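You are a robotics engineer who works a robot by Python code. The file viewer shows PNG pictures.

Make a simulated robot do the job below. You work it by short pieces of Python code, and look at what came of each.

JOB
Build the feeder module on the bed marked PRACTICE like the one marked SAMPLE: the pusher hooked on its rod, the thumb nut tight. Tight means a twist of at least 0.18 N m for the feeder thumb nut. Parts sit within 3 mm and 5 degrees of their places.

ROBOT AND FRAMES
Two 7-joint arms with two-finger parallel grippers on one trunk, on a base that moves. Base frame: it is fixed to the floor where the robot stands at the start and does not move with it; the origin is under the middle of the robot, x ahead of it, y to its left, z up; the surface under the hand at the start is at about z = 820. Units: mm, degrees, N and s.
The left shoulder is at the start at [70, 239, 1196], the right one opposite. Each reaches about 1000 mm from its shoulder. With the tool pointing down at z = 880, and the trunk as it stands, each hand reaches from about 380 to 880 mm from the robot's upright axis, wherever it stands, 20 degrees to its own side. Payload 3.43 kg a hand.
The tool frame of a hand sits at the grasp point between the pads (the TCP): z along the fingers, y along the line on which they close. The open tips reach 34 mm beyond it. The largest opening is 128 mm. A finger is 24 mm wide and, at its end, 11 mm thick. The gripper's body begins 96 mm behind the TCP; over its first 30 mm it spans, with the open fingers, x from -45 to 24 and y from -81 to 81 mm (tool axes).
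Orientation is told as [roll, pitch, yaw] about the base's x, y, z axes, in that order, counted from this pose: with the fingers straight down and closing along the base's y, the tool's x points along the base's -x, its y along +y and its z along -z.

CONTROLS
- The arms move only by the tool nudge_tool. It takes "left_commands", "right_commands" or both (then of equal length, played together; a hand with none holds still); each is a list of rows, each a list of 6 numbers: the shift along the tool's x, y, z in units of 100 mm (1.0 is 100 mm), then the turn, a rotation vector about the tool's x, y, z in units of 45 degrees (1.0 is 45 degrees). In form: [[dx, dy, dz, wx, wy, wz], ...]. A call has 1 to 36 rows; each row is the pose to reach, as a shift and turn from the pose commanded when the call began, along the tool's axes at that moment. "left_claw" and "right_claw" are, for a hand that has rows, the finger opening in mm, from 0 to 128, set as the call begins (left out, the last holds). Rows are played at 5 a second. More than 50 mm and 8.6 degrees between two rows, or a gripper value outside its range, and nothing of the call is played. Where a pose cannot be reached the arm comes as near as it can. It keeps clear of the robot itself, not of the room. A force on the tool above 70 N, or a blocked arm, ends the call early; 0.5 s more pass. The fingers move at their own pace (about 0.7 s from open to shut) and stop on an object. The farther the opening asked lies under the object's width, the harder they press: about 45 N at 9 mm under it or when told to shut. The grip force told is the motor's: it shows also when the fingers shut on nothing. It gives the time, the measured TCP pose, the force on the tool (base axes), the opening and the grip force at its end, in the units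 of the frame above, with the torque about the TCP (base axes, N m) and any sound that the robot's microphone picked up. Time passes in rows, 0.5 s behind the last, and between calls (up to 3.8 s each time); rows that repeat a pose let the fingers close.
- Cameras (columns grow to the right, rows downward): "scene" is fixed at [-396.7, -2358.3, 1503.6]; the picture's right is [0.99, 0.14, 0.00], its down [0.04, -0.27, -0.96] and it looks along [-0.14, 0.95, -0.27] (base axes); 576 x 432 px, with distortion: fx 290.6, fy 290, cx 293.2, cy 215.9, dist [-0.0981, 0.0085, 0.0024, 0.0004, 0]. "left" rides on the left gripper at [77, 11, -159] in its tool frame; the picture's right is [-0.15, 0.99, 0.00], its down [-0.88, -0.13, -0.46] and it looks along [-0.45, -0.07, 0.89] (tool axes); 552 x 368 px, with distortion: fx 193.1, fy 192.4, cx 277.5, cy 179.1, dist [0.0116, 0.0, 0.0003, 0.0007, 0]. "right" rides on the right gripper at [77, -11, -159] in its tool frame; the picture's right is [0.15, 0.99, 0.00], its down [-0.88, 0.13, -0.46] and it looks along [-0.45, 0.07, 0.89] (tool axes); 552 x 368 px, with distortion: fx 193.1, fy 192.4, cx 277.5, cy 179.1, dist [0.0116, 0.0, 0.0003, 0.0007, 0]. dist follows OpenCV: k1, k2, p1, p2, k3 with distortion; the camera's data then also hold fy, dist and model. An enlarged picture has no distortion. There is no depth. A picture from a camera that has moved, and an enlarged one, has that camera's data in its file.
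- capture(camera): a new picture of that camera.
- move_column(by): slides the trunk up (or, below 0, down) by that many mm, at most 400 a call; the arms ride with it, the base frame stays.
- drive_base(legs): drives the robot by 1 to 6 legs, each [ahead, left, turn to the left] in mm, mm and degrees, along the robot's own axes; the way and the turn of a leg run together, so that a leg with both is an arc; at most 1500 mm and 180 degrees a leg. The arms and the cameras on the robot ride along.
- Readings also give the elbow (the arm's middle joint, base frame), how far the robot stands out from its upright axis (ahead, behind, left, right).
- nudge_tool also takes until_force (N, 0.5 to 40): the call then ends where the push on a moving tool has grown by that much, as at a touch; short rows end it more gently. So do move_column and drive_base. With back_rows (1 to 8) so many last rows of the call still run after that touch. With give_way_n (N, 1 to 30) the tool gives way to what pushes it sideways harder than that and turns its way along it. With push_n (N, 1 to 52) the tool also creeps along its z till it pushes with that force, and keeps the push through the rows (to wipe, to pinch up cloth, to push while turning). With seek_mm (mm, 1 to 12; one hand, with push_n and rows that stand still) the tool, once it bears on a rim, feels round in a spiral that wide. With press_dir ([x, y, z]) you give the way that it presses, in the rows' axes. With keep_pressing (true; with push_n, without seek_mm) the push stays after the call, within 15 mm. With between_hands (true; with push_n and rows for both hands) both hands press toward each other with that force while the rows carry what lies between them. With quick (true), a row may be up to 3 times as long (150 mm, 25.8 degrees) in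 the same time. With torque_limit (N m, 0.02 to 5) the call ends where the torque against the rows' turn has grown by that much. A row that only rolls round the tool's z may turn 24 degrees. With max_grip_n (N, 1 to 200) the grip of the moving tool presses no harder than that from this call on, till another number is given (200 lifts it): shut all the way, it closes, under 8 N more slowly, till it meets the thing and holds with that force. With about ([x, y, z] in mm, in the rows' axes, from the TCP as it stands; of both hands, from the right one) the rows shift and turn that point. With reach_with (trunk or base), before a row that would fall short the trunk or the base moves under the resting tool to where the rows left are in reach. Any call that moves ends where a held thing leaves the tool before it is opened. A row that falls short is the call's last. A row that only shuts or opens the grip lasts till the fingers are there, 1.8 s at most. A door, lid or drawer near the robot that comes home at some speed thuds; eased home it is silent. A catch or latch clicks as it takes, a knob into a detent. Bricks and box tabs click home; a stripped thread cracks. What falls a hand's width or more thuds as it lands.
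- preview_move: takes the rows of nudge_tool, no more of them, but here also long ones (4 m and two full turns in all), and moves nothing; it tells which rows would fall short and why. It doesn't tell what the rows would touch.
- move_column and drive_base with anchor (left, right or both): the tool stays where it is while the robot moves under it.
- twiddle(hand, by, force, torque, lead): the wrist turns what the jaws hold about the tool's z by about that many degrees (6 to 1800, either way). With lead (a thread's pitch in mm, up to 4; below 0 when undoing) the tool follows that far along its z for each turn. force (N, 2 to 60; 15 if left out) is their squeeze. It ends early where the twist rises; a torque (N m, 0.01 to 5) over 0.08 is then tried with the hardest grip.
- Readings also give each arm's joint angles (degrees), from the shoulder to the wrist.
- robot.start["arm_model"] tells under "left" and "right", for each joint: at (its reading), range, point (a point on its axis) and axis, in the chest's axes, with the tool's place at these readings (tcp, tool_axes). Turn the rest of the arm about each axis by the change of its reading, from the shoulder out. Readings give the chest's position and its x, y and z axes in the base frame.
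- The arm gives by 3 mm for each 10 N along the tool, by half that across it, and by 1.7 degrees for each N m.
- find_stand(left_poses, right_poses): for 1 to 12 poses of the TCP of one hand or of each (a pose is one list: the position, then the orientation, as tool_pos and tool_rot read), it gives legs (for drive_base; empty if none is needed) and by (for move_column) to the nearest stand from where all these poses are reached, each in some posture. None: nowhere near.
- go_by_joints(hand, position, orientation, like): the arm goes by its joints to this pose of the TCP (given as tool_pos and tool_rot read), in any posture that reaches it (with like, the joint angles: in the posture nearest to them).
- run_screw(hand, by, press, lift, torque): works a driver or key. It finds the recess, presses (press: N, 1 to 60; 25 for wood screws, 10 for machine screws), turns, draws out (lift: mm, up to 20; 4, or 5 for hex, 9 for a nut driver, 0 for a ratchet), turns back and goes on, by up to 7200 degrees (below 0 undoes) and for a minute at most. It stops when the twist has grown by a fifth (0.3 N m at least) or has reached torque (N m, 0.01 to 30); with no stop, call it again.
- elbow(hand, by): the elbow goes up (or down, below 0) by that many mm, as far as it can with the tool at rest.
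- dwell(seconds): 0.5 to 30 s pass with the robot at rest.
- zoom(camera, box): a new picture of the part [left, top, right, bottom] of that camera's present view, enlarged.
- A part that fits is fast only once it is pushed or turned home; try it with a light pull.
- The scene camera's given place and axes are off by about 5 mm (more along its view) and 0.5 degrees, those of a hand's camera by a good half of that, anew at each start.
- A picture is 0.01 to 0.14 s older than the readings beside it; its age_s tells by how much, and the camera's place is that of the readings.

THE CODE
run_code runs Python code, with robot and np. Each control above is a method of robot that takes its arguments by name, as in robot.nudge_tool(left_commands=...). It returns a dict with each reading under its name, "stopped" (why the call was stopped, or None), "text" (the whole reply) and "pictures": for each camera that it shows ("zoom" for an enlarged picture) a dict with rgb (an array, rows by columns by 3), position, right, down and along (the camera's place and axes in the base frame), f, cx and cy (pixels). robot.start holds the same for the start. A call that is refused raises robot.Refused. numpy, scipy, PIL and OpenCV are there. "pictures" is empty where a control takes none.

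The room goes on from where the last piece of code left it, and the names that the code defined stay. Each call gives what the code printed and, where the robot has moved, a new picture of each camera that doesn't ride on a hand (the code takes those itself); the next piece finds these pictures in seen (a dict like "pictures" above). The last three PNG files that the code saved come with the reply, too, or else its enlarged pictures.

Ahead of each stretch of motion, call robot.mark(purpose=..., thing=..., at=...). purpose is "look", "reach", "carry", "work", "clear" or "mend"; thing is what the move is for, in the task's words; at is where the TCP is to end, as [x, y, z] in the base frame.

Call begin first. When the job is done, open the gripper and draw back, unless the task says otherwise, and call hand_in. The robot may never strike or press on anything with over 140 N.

Request:
begin()

```text
The code runs in /workdir/runs/start0.
t: 0.0
left_tool_pos: [566.7, 25.0, 1155.6]
left_tool_rot: [0.2, 0.1, 0.0]
left_force: [0.3, -0.1, -0.1]
left_ft_torque: [0.0, 0.03, 0.03]
left_grip_width: 128.1
left_gripper_force: 0.1
left_joint angles: [101.7, 17.3, -75.4, 94.6, -77.0, 106.8, -99.4]
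left_elbow: [478.0, 339.2, 1287.5]
right_tool_pos: [475.0, -372.6, 1109.2]
right_tool_rot: [0.1, 0.1, -0.1]
right_force: [0.6, -0.9, -0.2]
right_ft_torque: [0.03, 0.0, 0.02]
right_grip_width: 128.1
right_gripper_force: 0.0
right_joint angles: [-22.6, 130.2, 24.3, 119.8, 121.2, -69.5, 40.6]
right_elbow: [207.1, -556.8, 1449.5]
trunk travel left (down, up): [-676.0, 264.0]
robot x, y, heading: [0.7, 2.0, 0.0]
stands out: [612.0, 299.0, 408.0, 648.0]
chest position: [4.4, -2.0, 1194.0]
chest axes: [[1.0, 0.0, -0.0038], [0.0, 1.0, 0.0013], [0.0038, -0.0013, 1.0]]
at 0 s; pictures: scene
```

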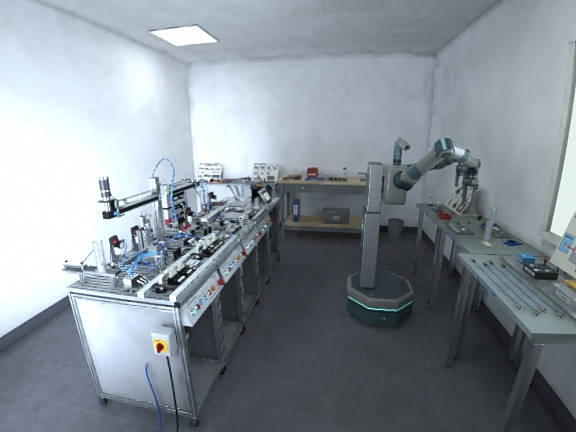

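```python
from PIL import Image
import json
def save(p,name,scale=1):
    im=Image.fromarray(p['rgb'].astype(np.uint8))
    if scale!=1: im=im.resize((int(im.width*scale),int(im.height*scale)),Image.LANCZOS)
    im.save(name)
print(robot.start.keys())
L=robot.capture(camera='left'); R=robot.capture(camera='right')
print(L['text'])
pl=L['pictures']['left']; pr=R['pictures']['right']
print({k:v for k,v in pl.items() if k!='rgb'})
print({k:v for k,v in pr.items() if k!='rgb'})
save(pl,'l.png',2); save(pr,'r.png',2)
z=robot.zoom(camera='scene',box=[400,160,544,268])
save(z['pictures']['zoom'],'z.png')
print(robot.start['arm_model'])
```

```text
dict_keys(['stopped', 'text', 't', 'left_tool_pos', 'left_tool_rot', 'left_force', 'left_ft_torque', 'left_grip_width', 'left_gripper_force', 'left_joint angles', 'left_elbow', 'right_tool_pos', 'right_tool_rot', 'right_force', 'right_ft_torque', 'right_grip_width', 'right_gripper_force', 'right_joint angles', 'right_elbow', 'trunk travel left (down, up)', 'robot x, y, heading', 'stands out', 'chest position', 'chest axes', 'pictures', 'arm_model'])
taken
{'position': array([ 488.9,   36.5, 1313.6]), 'right': array([0.1459, 0.9893, 0.001 ]), 'down': array([ 0.8808, -0.1304,  0.4551]), 'along': array([ 0.4503, -0.0655, -0.8905]), 'f': 193.1, 'cx': 277.5, 'cy': 179.1, 'fy': 192.4, 'dist': array([0.0116, 0.    , 0.0003, 0.0007, 0.    ]), 'model': 'radial', 'age_s': 0.038}
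{'position': array([ 399.2, -382.9, 1268.5]), 'right': array([-1.454e-01,  9.894e-01, -2.000e-04]), 'down': array([0.8815, 0.1296, 0.4541]), 'along': array([ 0.4493,  0.0658, -0.8909]), 'f': 193.1, 'cx': 277.5, 'cy': 179.1, 'fy': 192.4, 'dist': array([0.0116, 0.    , 0.0003, 0.0007, 0.    ]), 'model': 'radial', 'age_s': 0.035}
{'left': {'at': [101.73, 17.34, -75.38, 94.56, -77.01, 106.79, -99.42], 'range': [[-66.0, 170.0], [-23.0, 147.0], [-147.0, 147.0], [2.0, 144.0], [-164.0, 164.0], [-115.0, 115.0], [-172.0, 172.0]], 'point': [[65.5, 164.8, 0.4], [65.5, 240.9, 0.3], [185.5, 279.3, 25.7], [473.0, 338.6, 94.9], [520.7, 244.2, 133.4], [556.2, 28.1, 200.1], [556.6, 28.1, 145.1]], 'axis': [[0.0, -1.0, 0.0013], [-0.2071, 0.0012, 0.9783], [-0.9339, -0.2983, -0.1973], [0.274, -0.2421, -0.9308], [-0.155, 0.944, -0.2911], [0.9865, 0.1639, 0.0062], [-0.0066, 0.0014, 1.0]], 'slides': [False, False, False, False, False, False, False], 'tcp': [557.7, 27.8, -35.9], 'tool_axes': [[-1.0, -0.0002, -0.0066], [-0.0002, 1.0, -0.0014], [0.0066, -0.0014, -1.0]]}, 'right': {'at': [-22.57, 130.17, 24.25, 119.82, 121.18, -69.49, 40.61], 'range': [[-66.0, 170.0], [-23.0, 147.0], [-147.0, 147.0], [2.0, 144.0], [-164.0, 164.0], [-115.0, 115.0], [-172.0, 172.0]], 'point': [[65.5, -161.8, 0.8], [65.5, -237.9, 0.9], [97.0, -336.1, 77.7], [202.0, -556.3, 255.0], [301.4, -508.0, 233.7], [464.6, -368.5, 154.4], [465.0, -368.6, 99.4]], 'axis': [[0.0, -1.0, 0.0013], [-0.9248, 0.0005, 0.3804], [0.2453, -0.7634, 0.5975], [-0.1149, 0.5891, 0.7998], [0.7131, 0.6095, -0.3465], [0.6512, -0.7589, 0.0052], [0.0065, -0.0013, -1.0]], 'slides': [False, False, False, False, False, False, False], 'tcp': [466.1, -368.8, -81.6], 'tool_axes': [[-1.0, -0.0004, -0.0065], [-0.0004, 1.0, -0.0013], [0.0065, -0.0013, -1.0]]}}
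at 0 s; pictures: l.png, r.png, z.png
```

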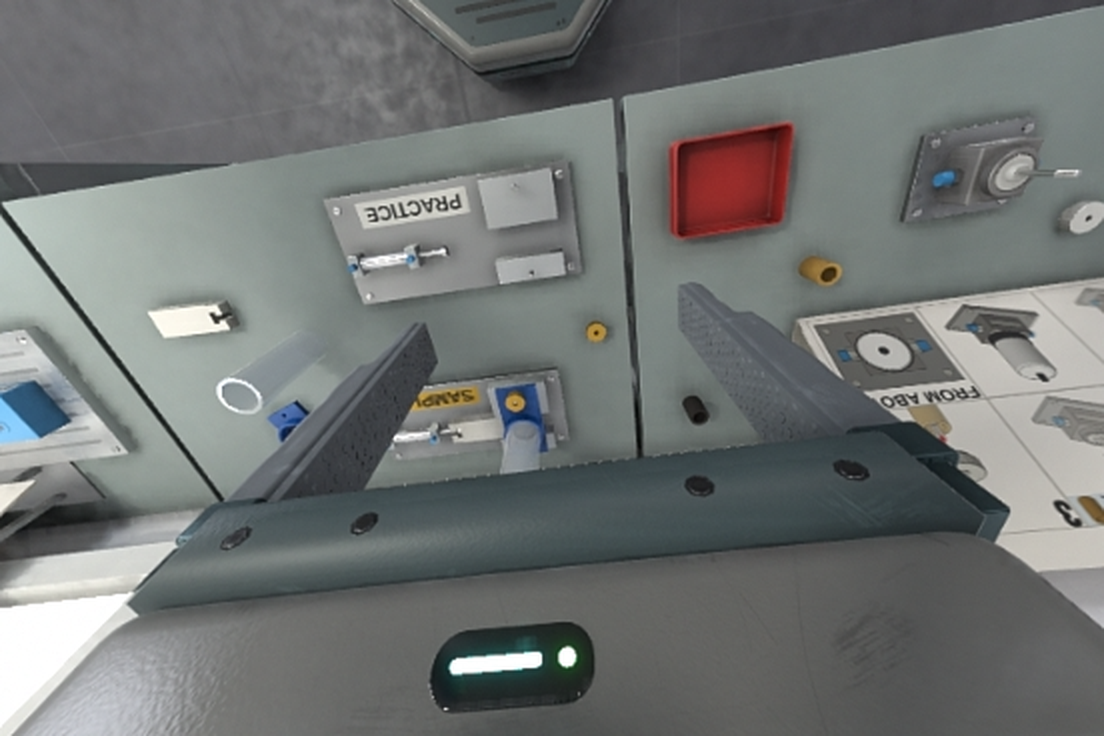

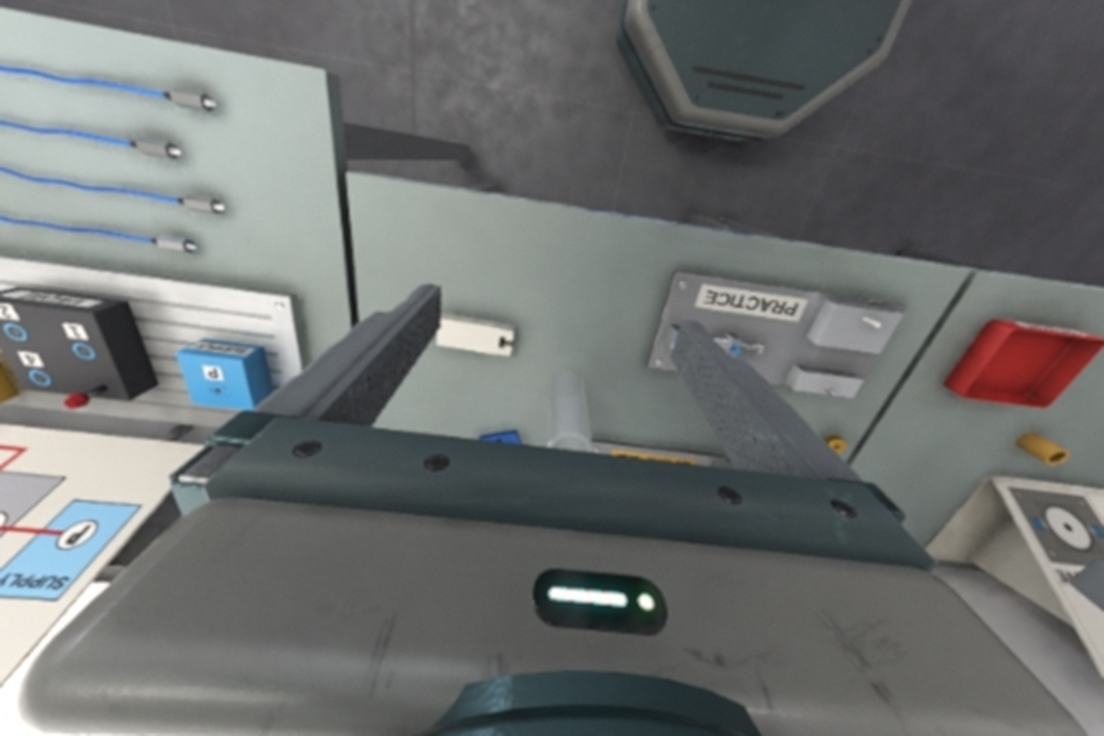

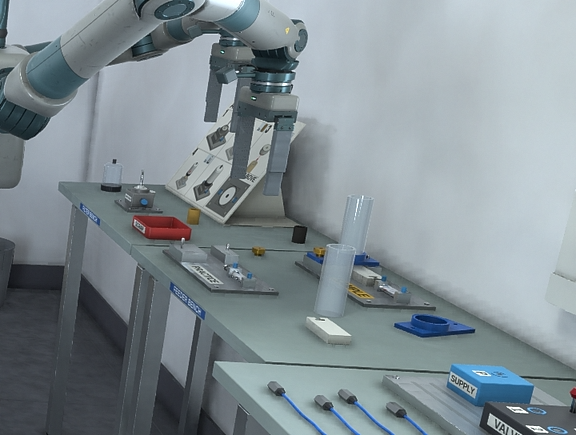

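```python
def Z(cam,box,name=None,scale=1):
    p=robot.zoom(camera=cam,box=box)['pictures']['zoom']
    if name: save(p,name,scale)
    return p
z1=Z('left',[155,65,305,165],'z1.png',2)
z2=Z('left',[190,170,295,240],'z2.png',2)
z3=Z('scene',[468,205,524,247],'z3.png',2)
print({k:v for k,v in z1.items() if k!='rgb'}, z1['rgb'].shape, z3['rgb'].shape)
```

```text
{'position': array([ 488.9,   36.5, 1313.6]), 'right': array([0.1459, 0.9893, 0.001 ]), 'down': array([ 0.8808, -0.1304,  0.4551]), 'along': array([ 0.4503, -0.0655, -0.8905]), 'f': 712.5, 'cx': 450.3, 'cy': 422.5, 'age_s': 0.038} (372, 552, 3) (435, 576, 3)
at 0 s; pictures: z1.png, z2.png, z3.png
```

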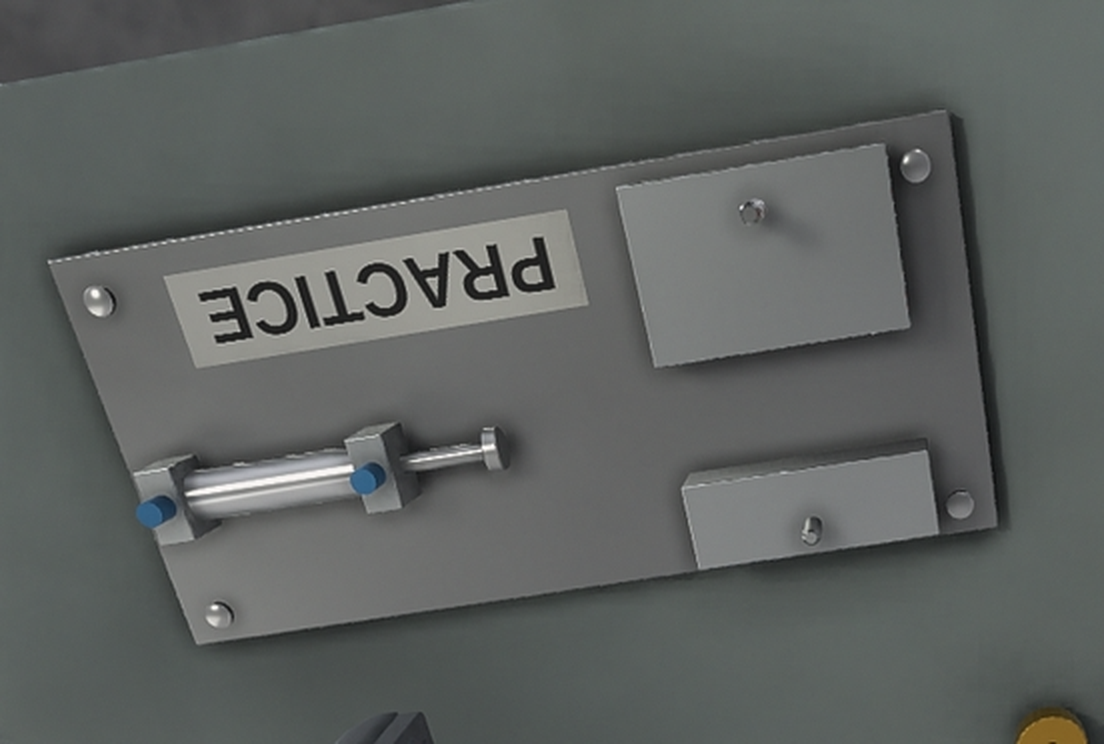

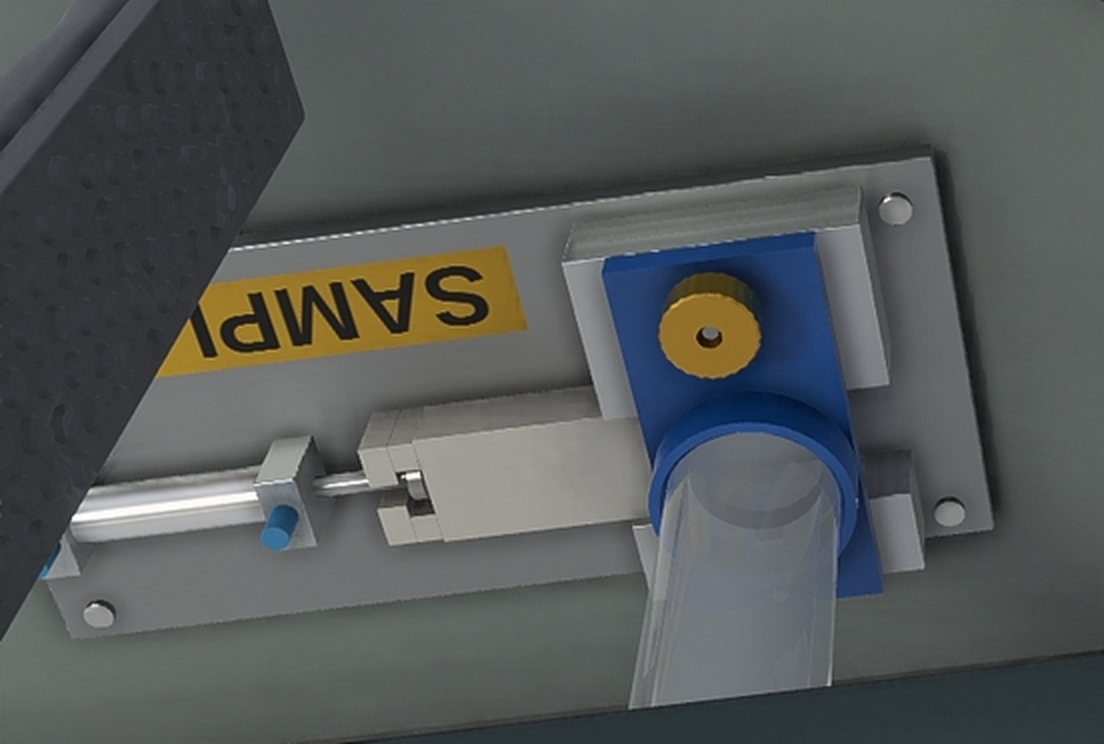

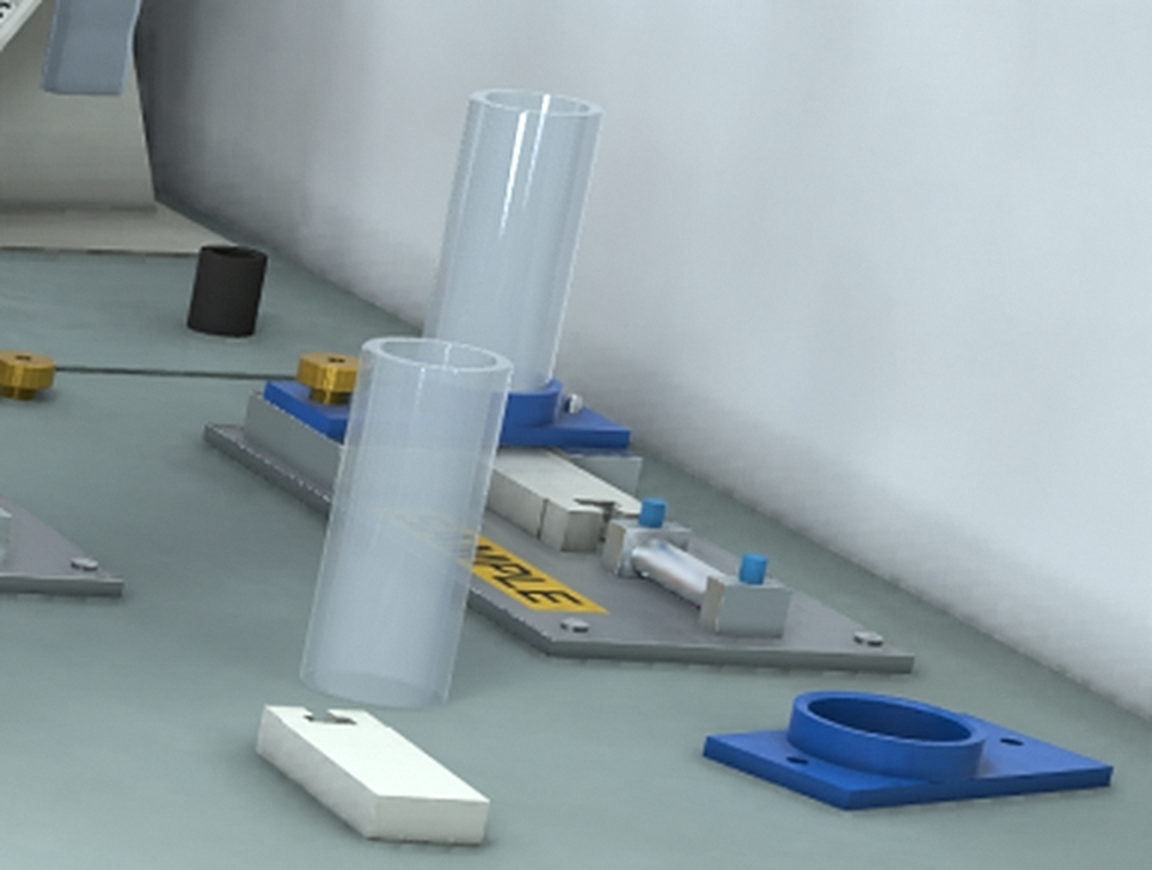

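```python
z4=Z('left',[65,140,175,225],'z4.png',2)
z5=Z('scene',[438,210,482,243],'z5.png',2)
z6=Z('right',[205,145,305,235],'z6.png',2)
```

```text
at 0 s; pictures: z4.png, z5.png, z6.png
```

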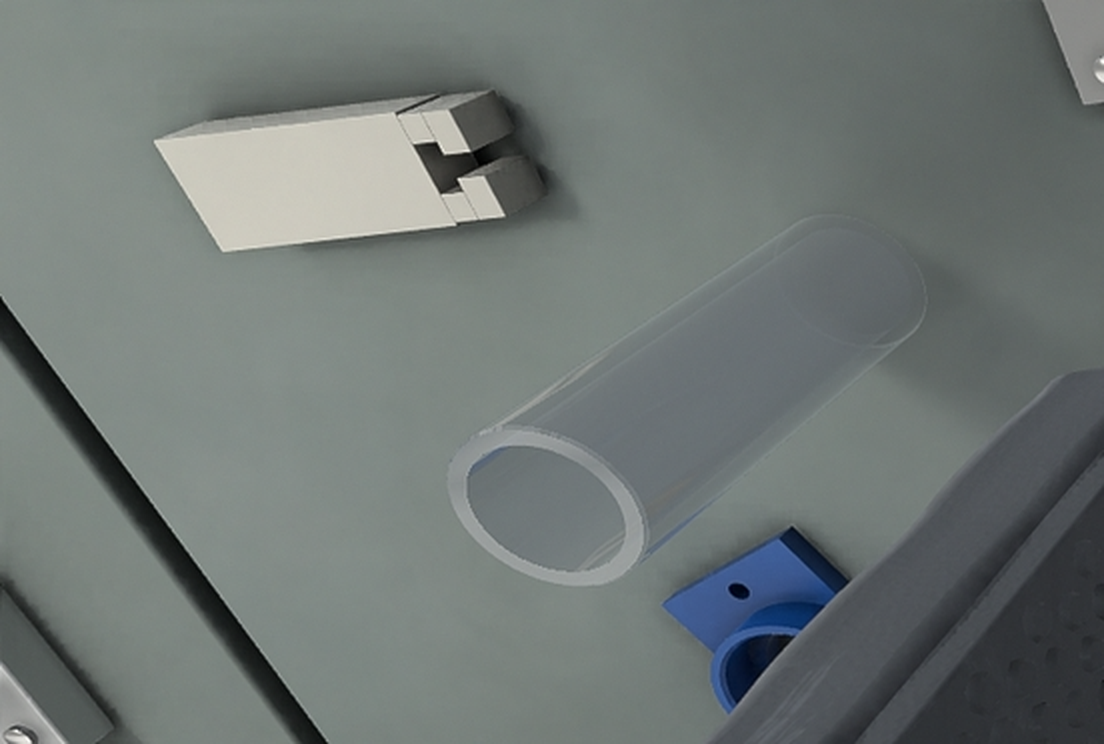

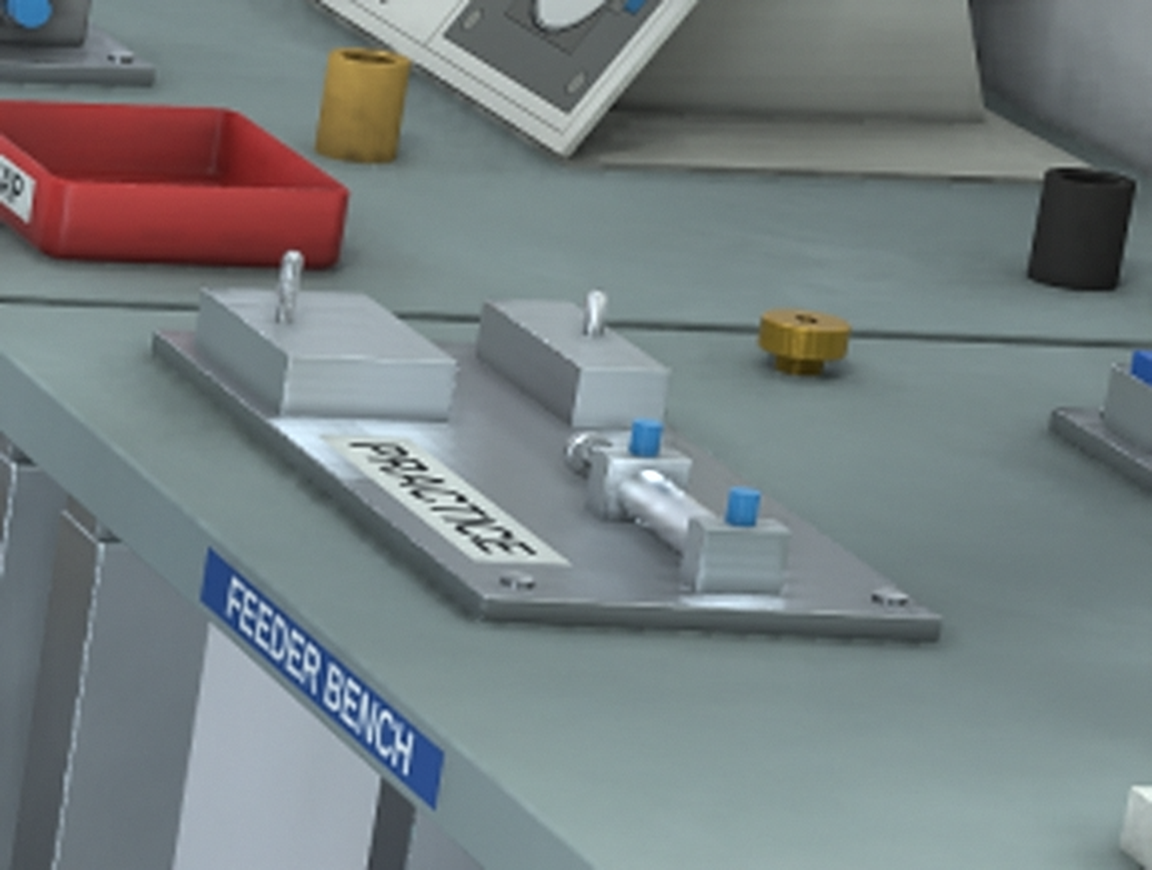

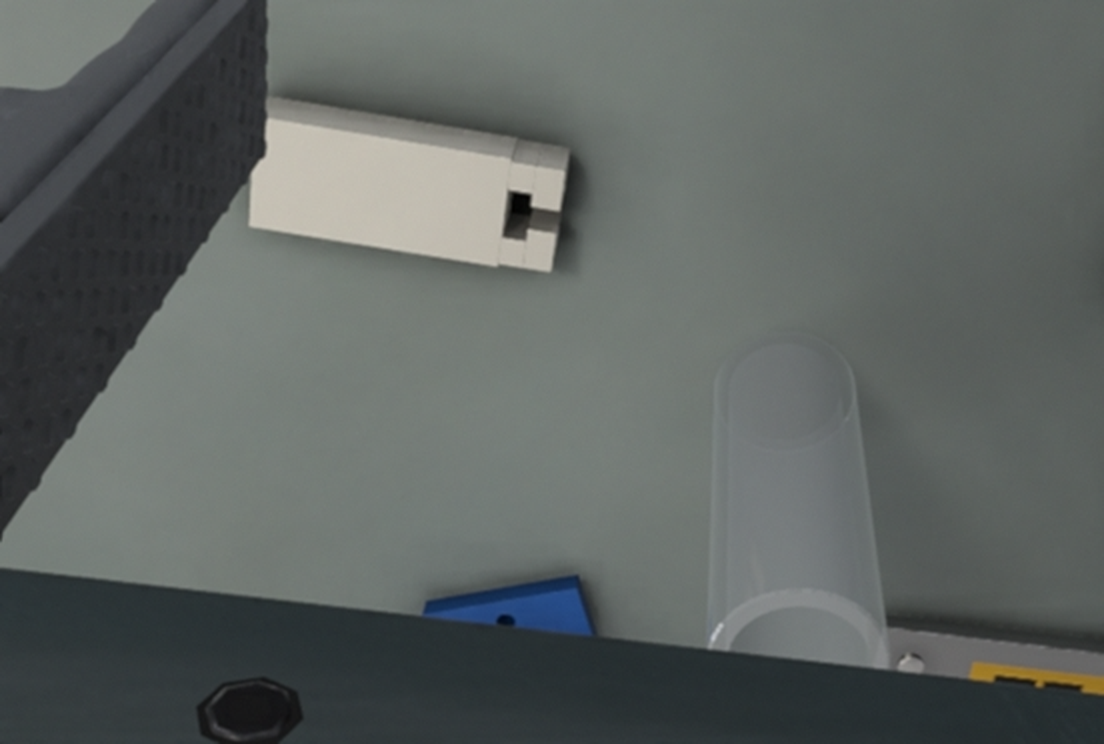

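```python
import cv2
from scipy.spatial.transform import Rotation as Rot
np.set_printoptions(precision=2,suppress=True,linewidth=160)
def ray(p,u,v,s=2):
    u=(u+0.5)/s-0.5; v=(v+0.5)/s-0.5
    if 'dist' in p:
        K=np.array([[p['f'],0,p['cx']],[0,p['fy'],p['cy']],[0,0,1]])
        x,y=cv2.undistortPoints(np.array([[[u,v]]],float),K,np.array(p['dist']))[0,0]
    else:
        x=(u-p['cx'])/p['f']; y=(v-p['cy'])/p['f']
    d=x*np.array(p['right'])+y*np.array(p['down'])+np.array(p['along'])
    return np.array(p['position'],float),d/np.linalg.norm(d)
def onz(p,u,v,z,s=2):
    o,d=ray(p,u,v,s); return o+d*(z-o[2])/d[2]
def tri(*obs):
    A=np.zeros((3,3));b=np.zeros(3);rs=[]
    for ob in obs:
        o,d=ray(*ob); M=np.eye(3)-np.outer(d,d);A+=M;b+=M@o;rs.append((o,M))
    x=np.linalg.solve(A,b)
    return x,[round(float(np.linalg.norm(M@(x-o))),2) for o,M in rs]
def proj(p,X,s=2):
    X=np.atleast_2d(X)-np.array(p['position'])
    x=X@np.array(p['right']);y=X@np.array(p['down']);z=X@np.array(p['along'])
    x=x/z;y=y/z
    if 'dist' in p:
        k1,k2,p1,p2,k3=p['dist'];r2=x*x+y*y;g=1+k1*r2+k2*r2**2
        x,y=x*g+2*p1*x*y+p2*(r2+2*x*x),y*g+p1*(r2+2*y*y)+2*p2*x*y
    u=x*p['f']+p['cx'];v=y*p.get('fy',p['f'])+p['cy']
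    return np.stack([(u+0.5)*s-0.5,(v+0.5)*s-0.5],-1)
z7=Z('right',[365,140,457,202],'z7.png',2)
z8=Z('left',[215,78,307,146],'z8.png',2)
z9=Z('right',[315,125,407,190],'z9.png',2)
print(tri((z4,222,251),(z6,250,227)))
print(tri((z4,504,217),(z6,552,271)))
print(tri((z4,449,109),(z6,566,170)))
print(tri((z4,495,90),(z6,570,148)))
```

```text
(array([ 616.54, -495.77,  848.  ]), [2.46, 2.46])
(array([ 618.64, -407.29,  847.17]), [2.63, 2.63])
(array([ 585.42, -406.23,  846.7 ]), [2.16, 2.16])
(array([ 585.83, -406.67,  828.75]), [2.0, 2.0])
at 0 s; pictures: z7.png, z8.png, z9.png
```

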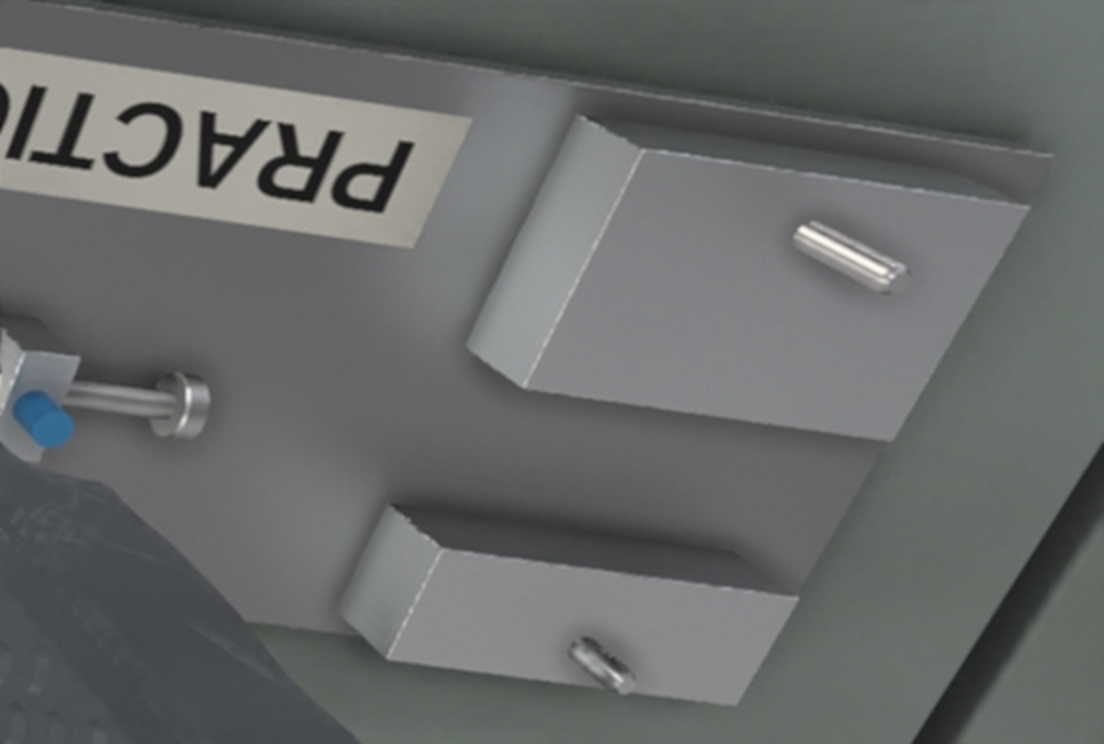

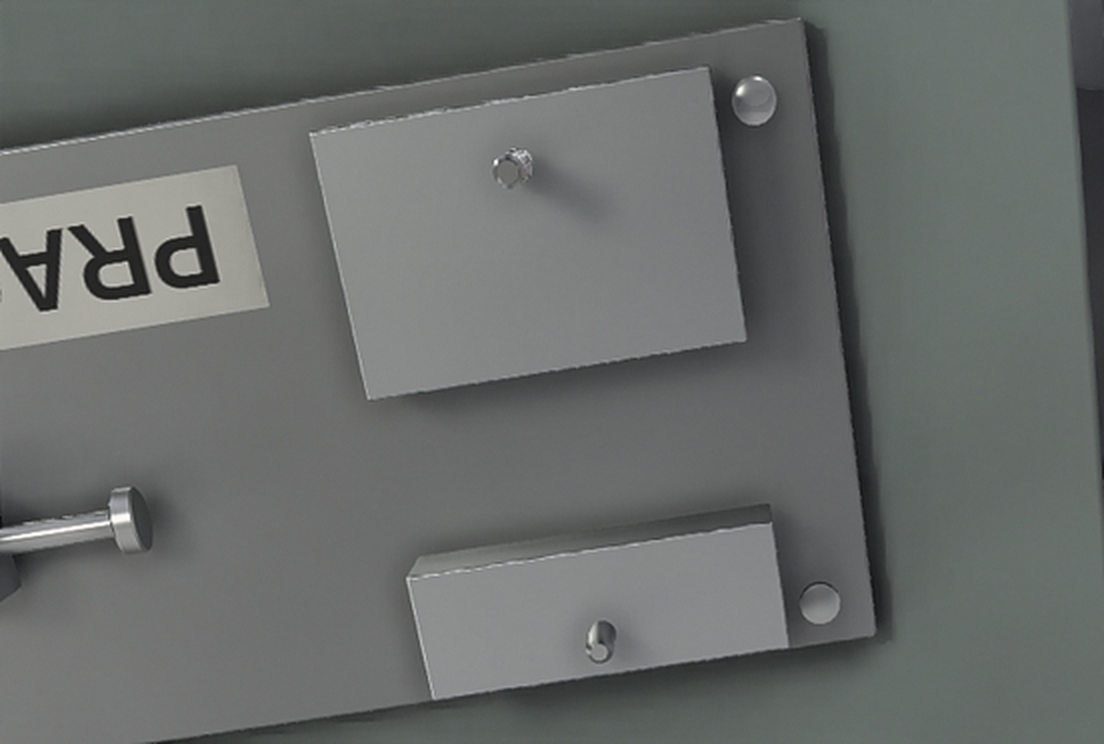

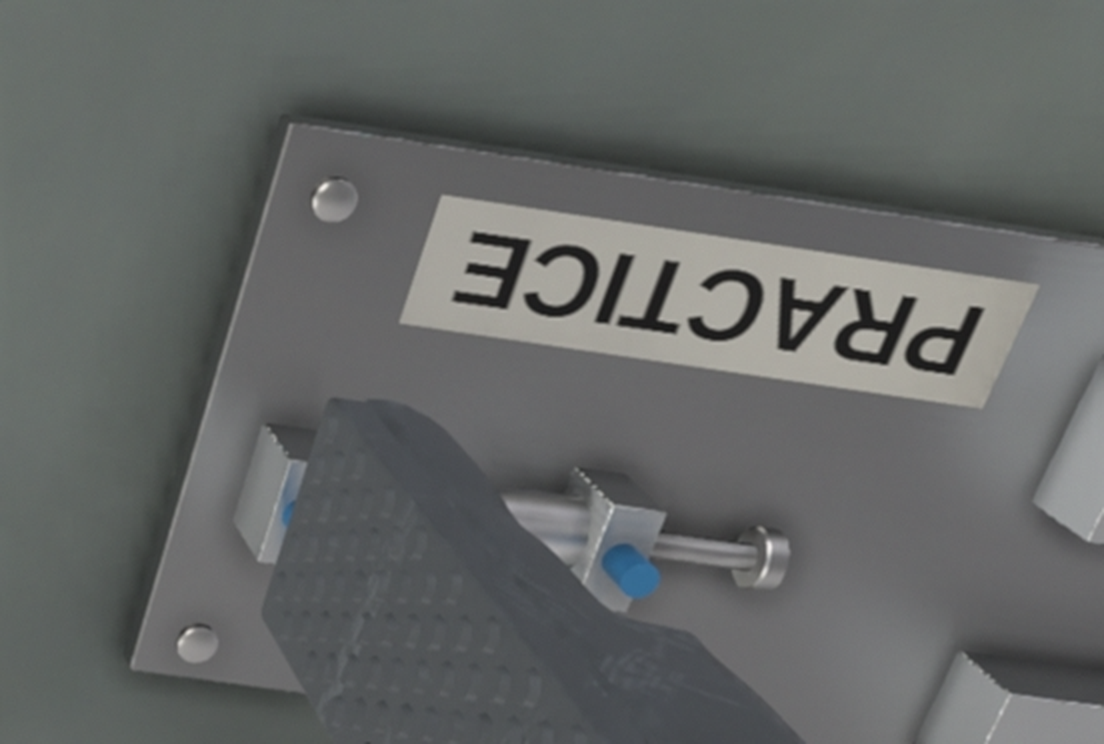

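```python
pts={
'A1':[(z8,310,133),(z7,642,150),(z5,289,358)],
'A2':[(z8,709,68),(z7,1029,207),(z5,201,289)],
'A3':[(z8,746,340),(z7,891,441),(z5,366,294)],
'A4':[(z8,368,400),(z7,524,387),(z5,459,363)],
'B1':[(z8,407,577),(z7,443,548),(z5,581,367)],
'B2':[(z8,773,522),(z7,798,597),(z5,484,302)],
'B3':[(z8,789,647),(z7,736,705)],
'B4':[(z8,433,698),(z7,388,658),(z5,669,370)],
'P1':[(z1,48,261),(z9,289,124),(z5,482,602)],
'P4':[(z1,197,645),(z9,131,667),(z5,942,619)],
'P2':[(z8,801,18),(z7,1052,156),(z5,153,334)],
'Lb1':[(z1,164,276),(z9,442,195)],
'Lb2':[(z8,237,165),(z7,473,119)],
'Lb3':[(z8,270,306),(z7,413,248)],
'Lb4':[(z1,196,368),(z9,400,323)],
'stud':[(z8,509,171),(z7,896,277),(z5,292,254)],
'pin':[(z8,599,651),(z7,626,684),(z5,597,292)],
'head':[(z8,130,520),(z7,181,405)],
}
for k,v in pts.items():
    print(k,*tri(*v[:2]), '|', *(tri(*v) if len(v)>2 else ''), '|', *(tri(v[0],v[2]) if len(v)>2 else ''))
```

```text
A1 [495.74 -48.91 851.73] [0.68, 0.68] | [503.84 -51.4  845.18] [8.79, 8.93, 16.83] | [506.89 -55.06 842.17] [12.5, 12.5]
A2 [496.01  31.16 850.05] [0.81, 0.81] | [504.16  28.83 845.25] [9.21, 8.52, 17.3] | [507.58  26.59 842.56] [13.12, 13.12]
A3 [546.97  31.17 849.71] [0.49, 0.49] | [556.01  29.26 844.31] [9.0, 9.22, 17.61] | [559.88  26.64 841.65] [13.11, 13.11]
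A4 [546.39 -48.76 851.43] [0.1, 0.1] | [555.51 -51.03 844.41] [8.12, 9.96, 17.02] | [559.24 -55.12 841.53] [12.17, 12.17]
B1 [583.61 -48.63 851.09] [0.29, 0.29] | [593.29 -50.58 843.66] [7.71, 10.08, 16.48] | [597.15 -54.9  840.96] [11.61, 11.61]
B2 [584.47  31.69 848.78] [0.12, 0.12] | [594.23  30.45 842.11] [8.42, 9.76, 17.23] | [598.32  27.39 839.31] [12.51, 12.51]
B3 [611.6   31.53 849.17] [0.22, 0.22] | |
B4 [610.61 -48.62 851.06] [0.49, 0.49] | [620.71 -50.29 843.21] [7.28, 10.15, 15.88] | [624.62 -54.79 840.63] [11.0, 11.0]
P1 [ 489.51 -232.38  833.97] [0.14, 0.14] | [ 497.14 -236.75  823.63] [7.59, 9.65, 14.96] | [ 499.14 -244.14  821.13] [10.26, 10.26]
P4 [ 615.12 -232.37  833.22] [1.68, 1.68] | [ 625.97 -236.95  822.11] [6.64, 11.2, 14.56] | [ 629.03 -244.93  820.57] [9.1, 9.1]
P2 [490.13  50.83 828.86] [0.95, 0.95] | [498.36  48.64 823.6 ] [9.51, 8.57, 17.64] | [501.75  46.47 820.82] [13.43, 13.43]
Lb1 [ 498.92 -197.99  834.4 ] [0.18, 0.18] | |
Lb2 [499.43 -68.95 832.01] [0.4, 0.4] | |
Lb3 [527.14 -68.91 831.74] [0.15, 0.15] | |
Lb4 [ 526.53 -198.11  834.5 ] [0.48, 0.48] | |
stud [507.14  -8.86 873.54] [0.41, 0.41] | [515.35 -11.39 868.94] [8.67, 8.85, 17.06] | [518.92 -14.05 866.31] [12.69, 12.69]
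pin [602.27  -8.74 864.82] [0.3, 0.3] | [612.19 -10.09 857.72] [7.58, 9.99, 16.32] | [616.28 -13.85 854.96] [11.5, 11.5]
head [ 564.4  -107.92  841.12] [0.46, 0.46] | |
at 0 s; pictures: none, as the robot has not moved
```

```python
z10=Z('left',[252,135,344,197],'z10.png',2)
z11=Z('left',[110,180,202,242],'z11.png',2)
z12=Z('right',[375,190,467,252],'z12.png',2)
print(z10['f'],z3['f'],z5['f'])
```

```text
1156.2 2542.9 3427.6
at 0 s; pictures: z10.png, z11.png, z12.png
```

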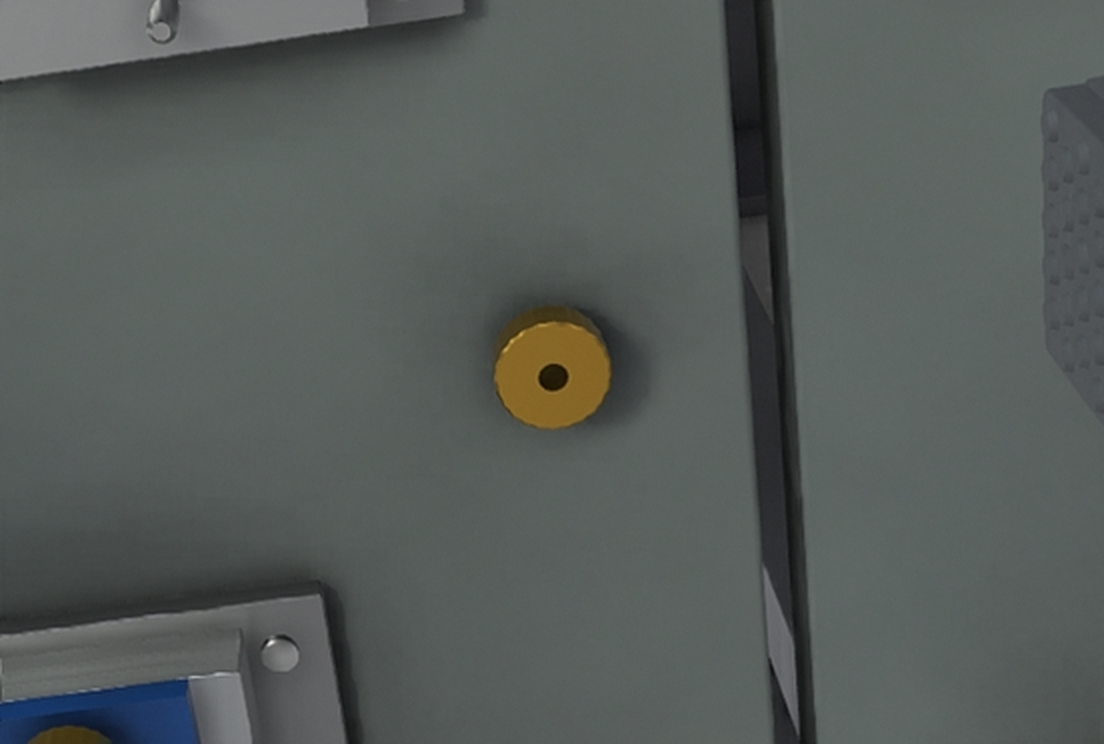

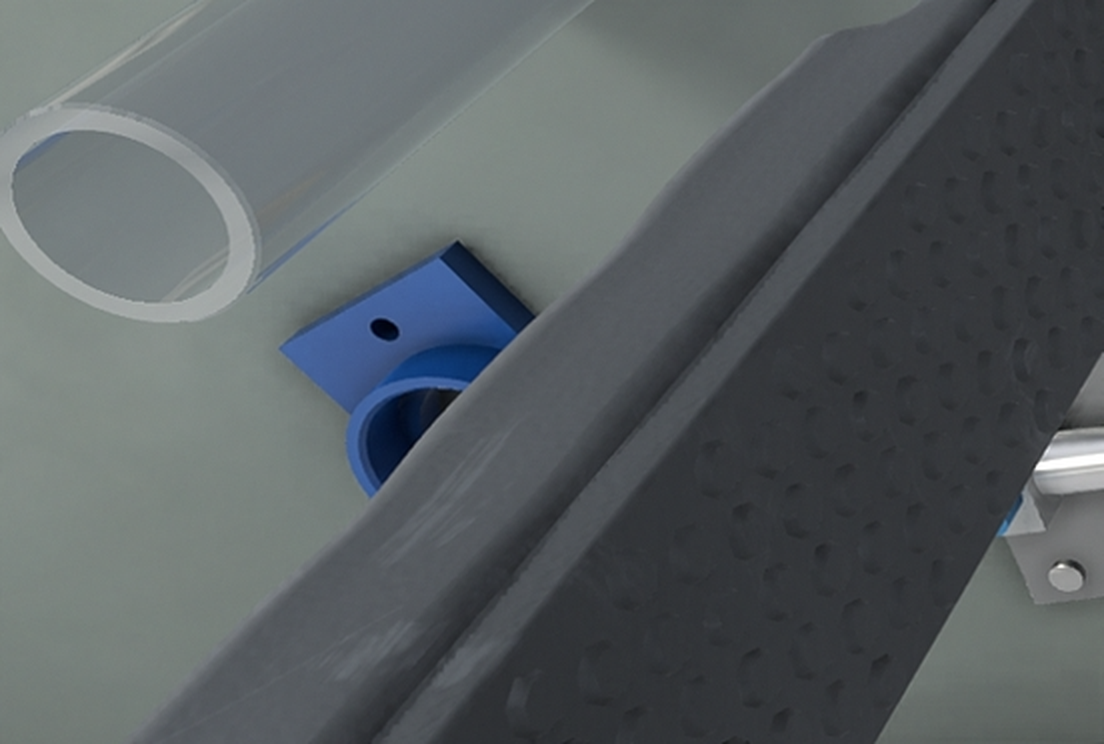

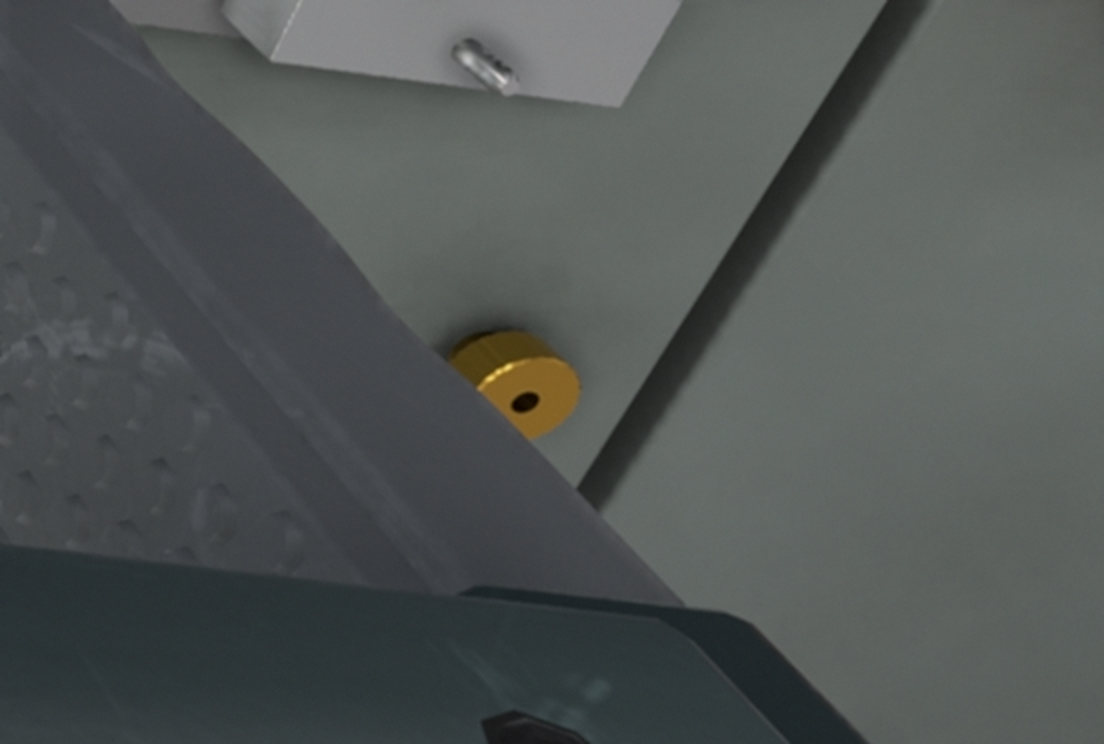

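```python
from scipy.optimize import least_squares
for p in (z1,z2,z4,z8,z10,z11,pl): p['cam']='left'
for p in (z6,z7,z9,z12,pr): p['cam']='right'
for p in (z3,z5): p['cam']='scene'
def Z(cam,box,name=None,scale=2):
    p=robot.zoom(camera=cam,box=[int(round(b)) for b in box])['pictures']['zoom']; p['cam']=cam
    if name: save(p,name,scale)
    return p
def C(cam,name=None):
    p=robot.capture(camera=cam)['pictures'][cam]; p['cam']=cam
    if name: save(p,name,2)
    return p
pts.update({
'pu1':[(z4,222,251),(z6,250,227),(z3,490,801)],
'pu2':[(z4,504,217),(z6,552,271),(z3,367,711)],
'pu3':[(z4,449,109),(z6,566,170),(z3,265,707)],
'pu4':[(z4,154,141),(z3,378,797)],
'pu3b':[(z4,495,90),(z6,570,148),(z3,258,749)],
'nut':[(z10,553,377),(z12,525,402),(z5,807,319)],
'h1':[(z11,279,349),(z6,423,614),(z3,847,791)],
'h2':[(z11,440,257),(z6,579,589),(z3,707,738)],
'hp':[(z11,384,329),(z6,506,621),(z3,797,760)],
'hs':[(z3,1012,742)],'h4':[(z3,1113,768)],
'P3':[(z8,874,635),(z10,464,13)],
'S2':[(z10,320,594),(z2,931,156),(z5,1053,411),(z3,206,426)],
'S4':[(z2,72,639),(z3,914,657)],
})
lev={**{k:'blk' for k in 'A1 A2 A3 A4 B1 B2 B3 B4'.split()},**{k:'bed' for k in 'P1 P2 P3 P4 Lb1 Lb2 Lb3 Lb4 S2 S4'.split()},
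     **{k:'pu' for k in 'pu1 pu2 pu3 pu4'.split()},**{k:'h' for k in 'h1 h2 hp hs h4'.split()}}
MOUNT={c:np.zeros(6) for c in ('left','right','scene')}; PERR={}
def pid(p): return (p['cam'],)+tuple(np.round(p['position'],1))
def corr(p,m=None,pe=None):
    m=MOUNT[p['cam']] if m is None else m
    pe=PERR.get(pid(p),np.zeros(6)) if pe is None else pe
    m=m+pe
    Rc=np.stack([p['right'],p['down'],p['along']],1)
    q=dict(p); q['position']=np.array(p['position'])+Rc@m[:3]
    R2=Rc@Rot.from_rotvec(np.radians(m[3:])).as_matrix()
    q['right'],q['down'],q['along']=R2.T
    return q
XYZ={}
def BA(sp=0.3,sr=0.04,verbose=True,extra=None):
    global LEV
    names=list(pts); levs=sorted(set(lev[k] for k in names if k in lev)); cams=list(MOUNT)
    pids=sorted(set(pid(o[0]) for k in names for o in pts[k]))
    X0={}
    for k in names:
        if len(set(pid(o[0]) for o in pts[k]))>1: X0[k]=tri(*[(corr(o[0]),o[1],o[2]) for o in pts[k]])[0]
    l0={l:np.mean([X0[k][2] for k in X0 if lev.get(k)==l]) for l in levs}
    for k in names:
        if k not in X0: o=pts[k][0]; X0[k]=onz(corr(o[0]),o[1],o[2],l0[lev[k]])
    x0=np.concatenate([np.concatenate([MOUNT[c] for c in cams]),np.zeros(6*len(pids)),[l0[l] for l in levs]]+[X0[k][:2] if k in lev else X0[k] for k in names])
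    pics={}
    for k in names:
        for o in pts[k]: pics.setdefault(id(o[0]),[o[0],[],[],[]]); e=pics[id(o[0])]; e[1].append(k); e[2].append(o[1:3]); e[3].append(o[3] if len(o)>3 else (2.0 if o[0]['cam']=='scene' else 1.2))
    def un(x):
        i=0;M={}
        for c in cams: M[c]=x[i:i+6];i+=6
        PE={}
        for c in pids: PE[c]=x[i:i+6];i+=6
        Lv={}
        for l in levs: Lv[l]=x[i];i+=1
        X={}
        for k in names:
            if k in lev: X[k]=np.array([x[i],x[i+1],Lv[lev[k]]]);i+=2
            else: X[k]=x[i:i+3];i+=3
        return M,PE,Lv,X
    def res(x,rep=False):
        M,PE,Lv,X=un(x);r=[]
        for c in cams: r.append(M[c]/(np.array([5,5,8,.5,.5,.5]) if c=='scene' else np.array([2.5,2.5,3.5,.3,.3,.3])))
        for c in pids: r.append(PE[c]/np.array([sp]*3+[sr]*3))
        for p,ks,uv,sg in pics.values():
            e=proj(corr(p,M[p['cam']],PE[pid(p)]),np.array([X[k] for k in ks]))-np.array(uv)
            if rep:
                for k,ee,s_ in zip(ks,e,sg):
                    if np.linalg.norm(ee)>2.5*s_: print('  resid',k,pid(p),ee)
            r.append((e/np.array(sg)[:,None]).ravel())
        if extra: r.append(np.array(extra(X,Lv,M)))
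        return np.concatenate(r)
    s=least_squares(res,x0,method='lm')
    M,PE,Lv,X=un(s.x); MOUNT.update(M); PERR.update(PE); XYZ.update(X); LEV=Lv
    sd=un(np.sqrt(np.diag(np.linalg.pinv(s.jac.T@s.jac))))
    res(s.x,True)
    print('cost',round(2*s.cost,1),'dof',len(s.fun)-len(s.x))
    for c in cams: print(c,M[c],'+-',sd[0][c])
    print({l:(round(Lv[l],2),round(sd[2][l],2)) for l in levs})
    if verbose:
        for c in pids: print(c[0],np.array(c[1:]),PE[c])
        for k in names: print(k,X[k],end='; ')
        print()
BA()
print('poster corner',onz(corr(pl),798,320,830), 'tube base',onz(corr(z6),785,392,822),onz(corr(z4),852,280,822))
```

```text
cost 69.4 dof 95
left [ 2.35 -0.15  3.83  0.15 -0.02  0.26] +- [2.08 1.96 2.45 0.13 0.13 0.12]
right [-2.38 -0.53 -5.12 -0.11  0.11 -0.03] +- [1.85 1.83 2.37 0.12 0.12 0.12]
scene [ 1.05  0.69  4.17  0.24 -0.54 -0.11] +- [4.47 3.49 6.85 0.08 0.12 0.1 ]
{'bed': (np.float64(828.87), np.float64(2.64)), 'blk': (np.float64(850.02), np.float64(2.63)), 'h': (np.float64(829.06), np.float64(2.65)), 'pu': (np.float64(838.75), np.float64(2.6))}
left [ 488.9   36.5 1313.6] [ 0.03 -0.    0.03  0.   -0.    0.  ]
right [ 399.2 -382.9 1268.5] [-0.03 -0.01 -0.04 -0.    0.   -0.  ]
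scene [ -396.7 -2358.3  1503.6] [ 0.    0.    0.01  0.   -0.   -0.  ]
A1 [495.67 -45.41 850.02]; A2 [495.87  34.43 850.02]; A3 [546.91  34.22 850.02]; A4 [546.59 -45.36 850.02]; B1 [583.86 -45.4  850.02]; B2 [584.21  34.25 850.02]; B3 [611.4   34.23 850.02]; B4 [610.89 -45.45 850.02]; P1 [ 489.4  -230.52  828.87]; P4 [ 616.21 -230.57  828.87]; P2 [489.96  54.03 828.87]; Lb1 [ 499.06 -195.49  828.87]; Lb2 [499.43 -65.31 828.87]; Lb3 [527.33 -65.36 828.87]; Lb4 [ 527.03 -195.59  828.87]; stud [507.09  -5.43 873.14]; pin [602.22  -5.79 865.08]; head [ 564.8  -104.76  838.59]; pu1 [ 618.92 -500.13  838.75]; pu2 [ 621.   -409.41  838.75]; pu3 [ 587.1  -408.03  838.75]; pu4 [ 583.28 -498.7   838.75]; pu3b [ 587.4  -408.27  820.88]; nut [698.02  63.32 839.68]; h1 [ 766.82 -441.36  829.06]; h2 [ 747.41 -388.9   829.06]; hp [ 765.36 -412.48  829.06]; hs [ 855.17 -378.36  829.06]; h4 [ 874.83 -402.02  829.06]; P3 [617.29  53.81 828.87]; S2 [749.91   3.67 828.87]; S4 [ 876.35 -281.15  828.87]; 
poster corner [723.53 328.78 830.  ] tube base [ 662.74 -329.83  822.  ] [ 662.53 -328.35  822.  ]
at 0 s; pictures: none, as the robot has not moved
```

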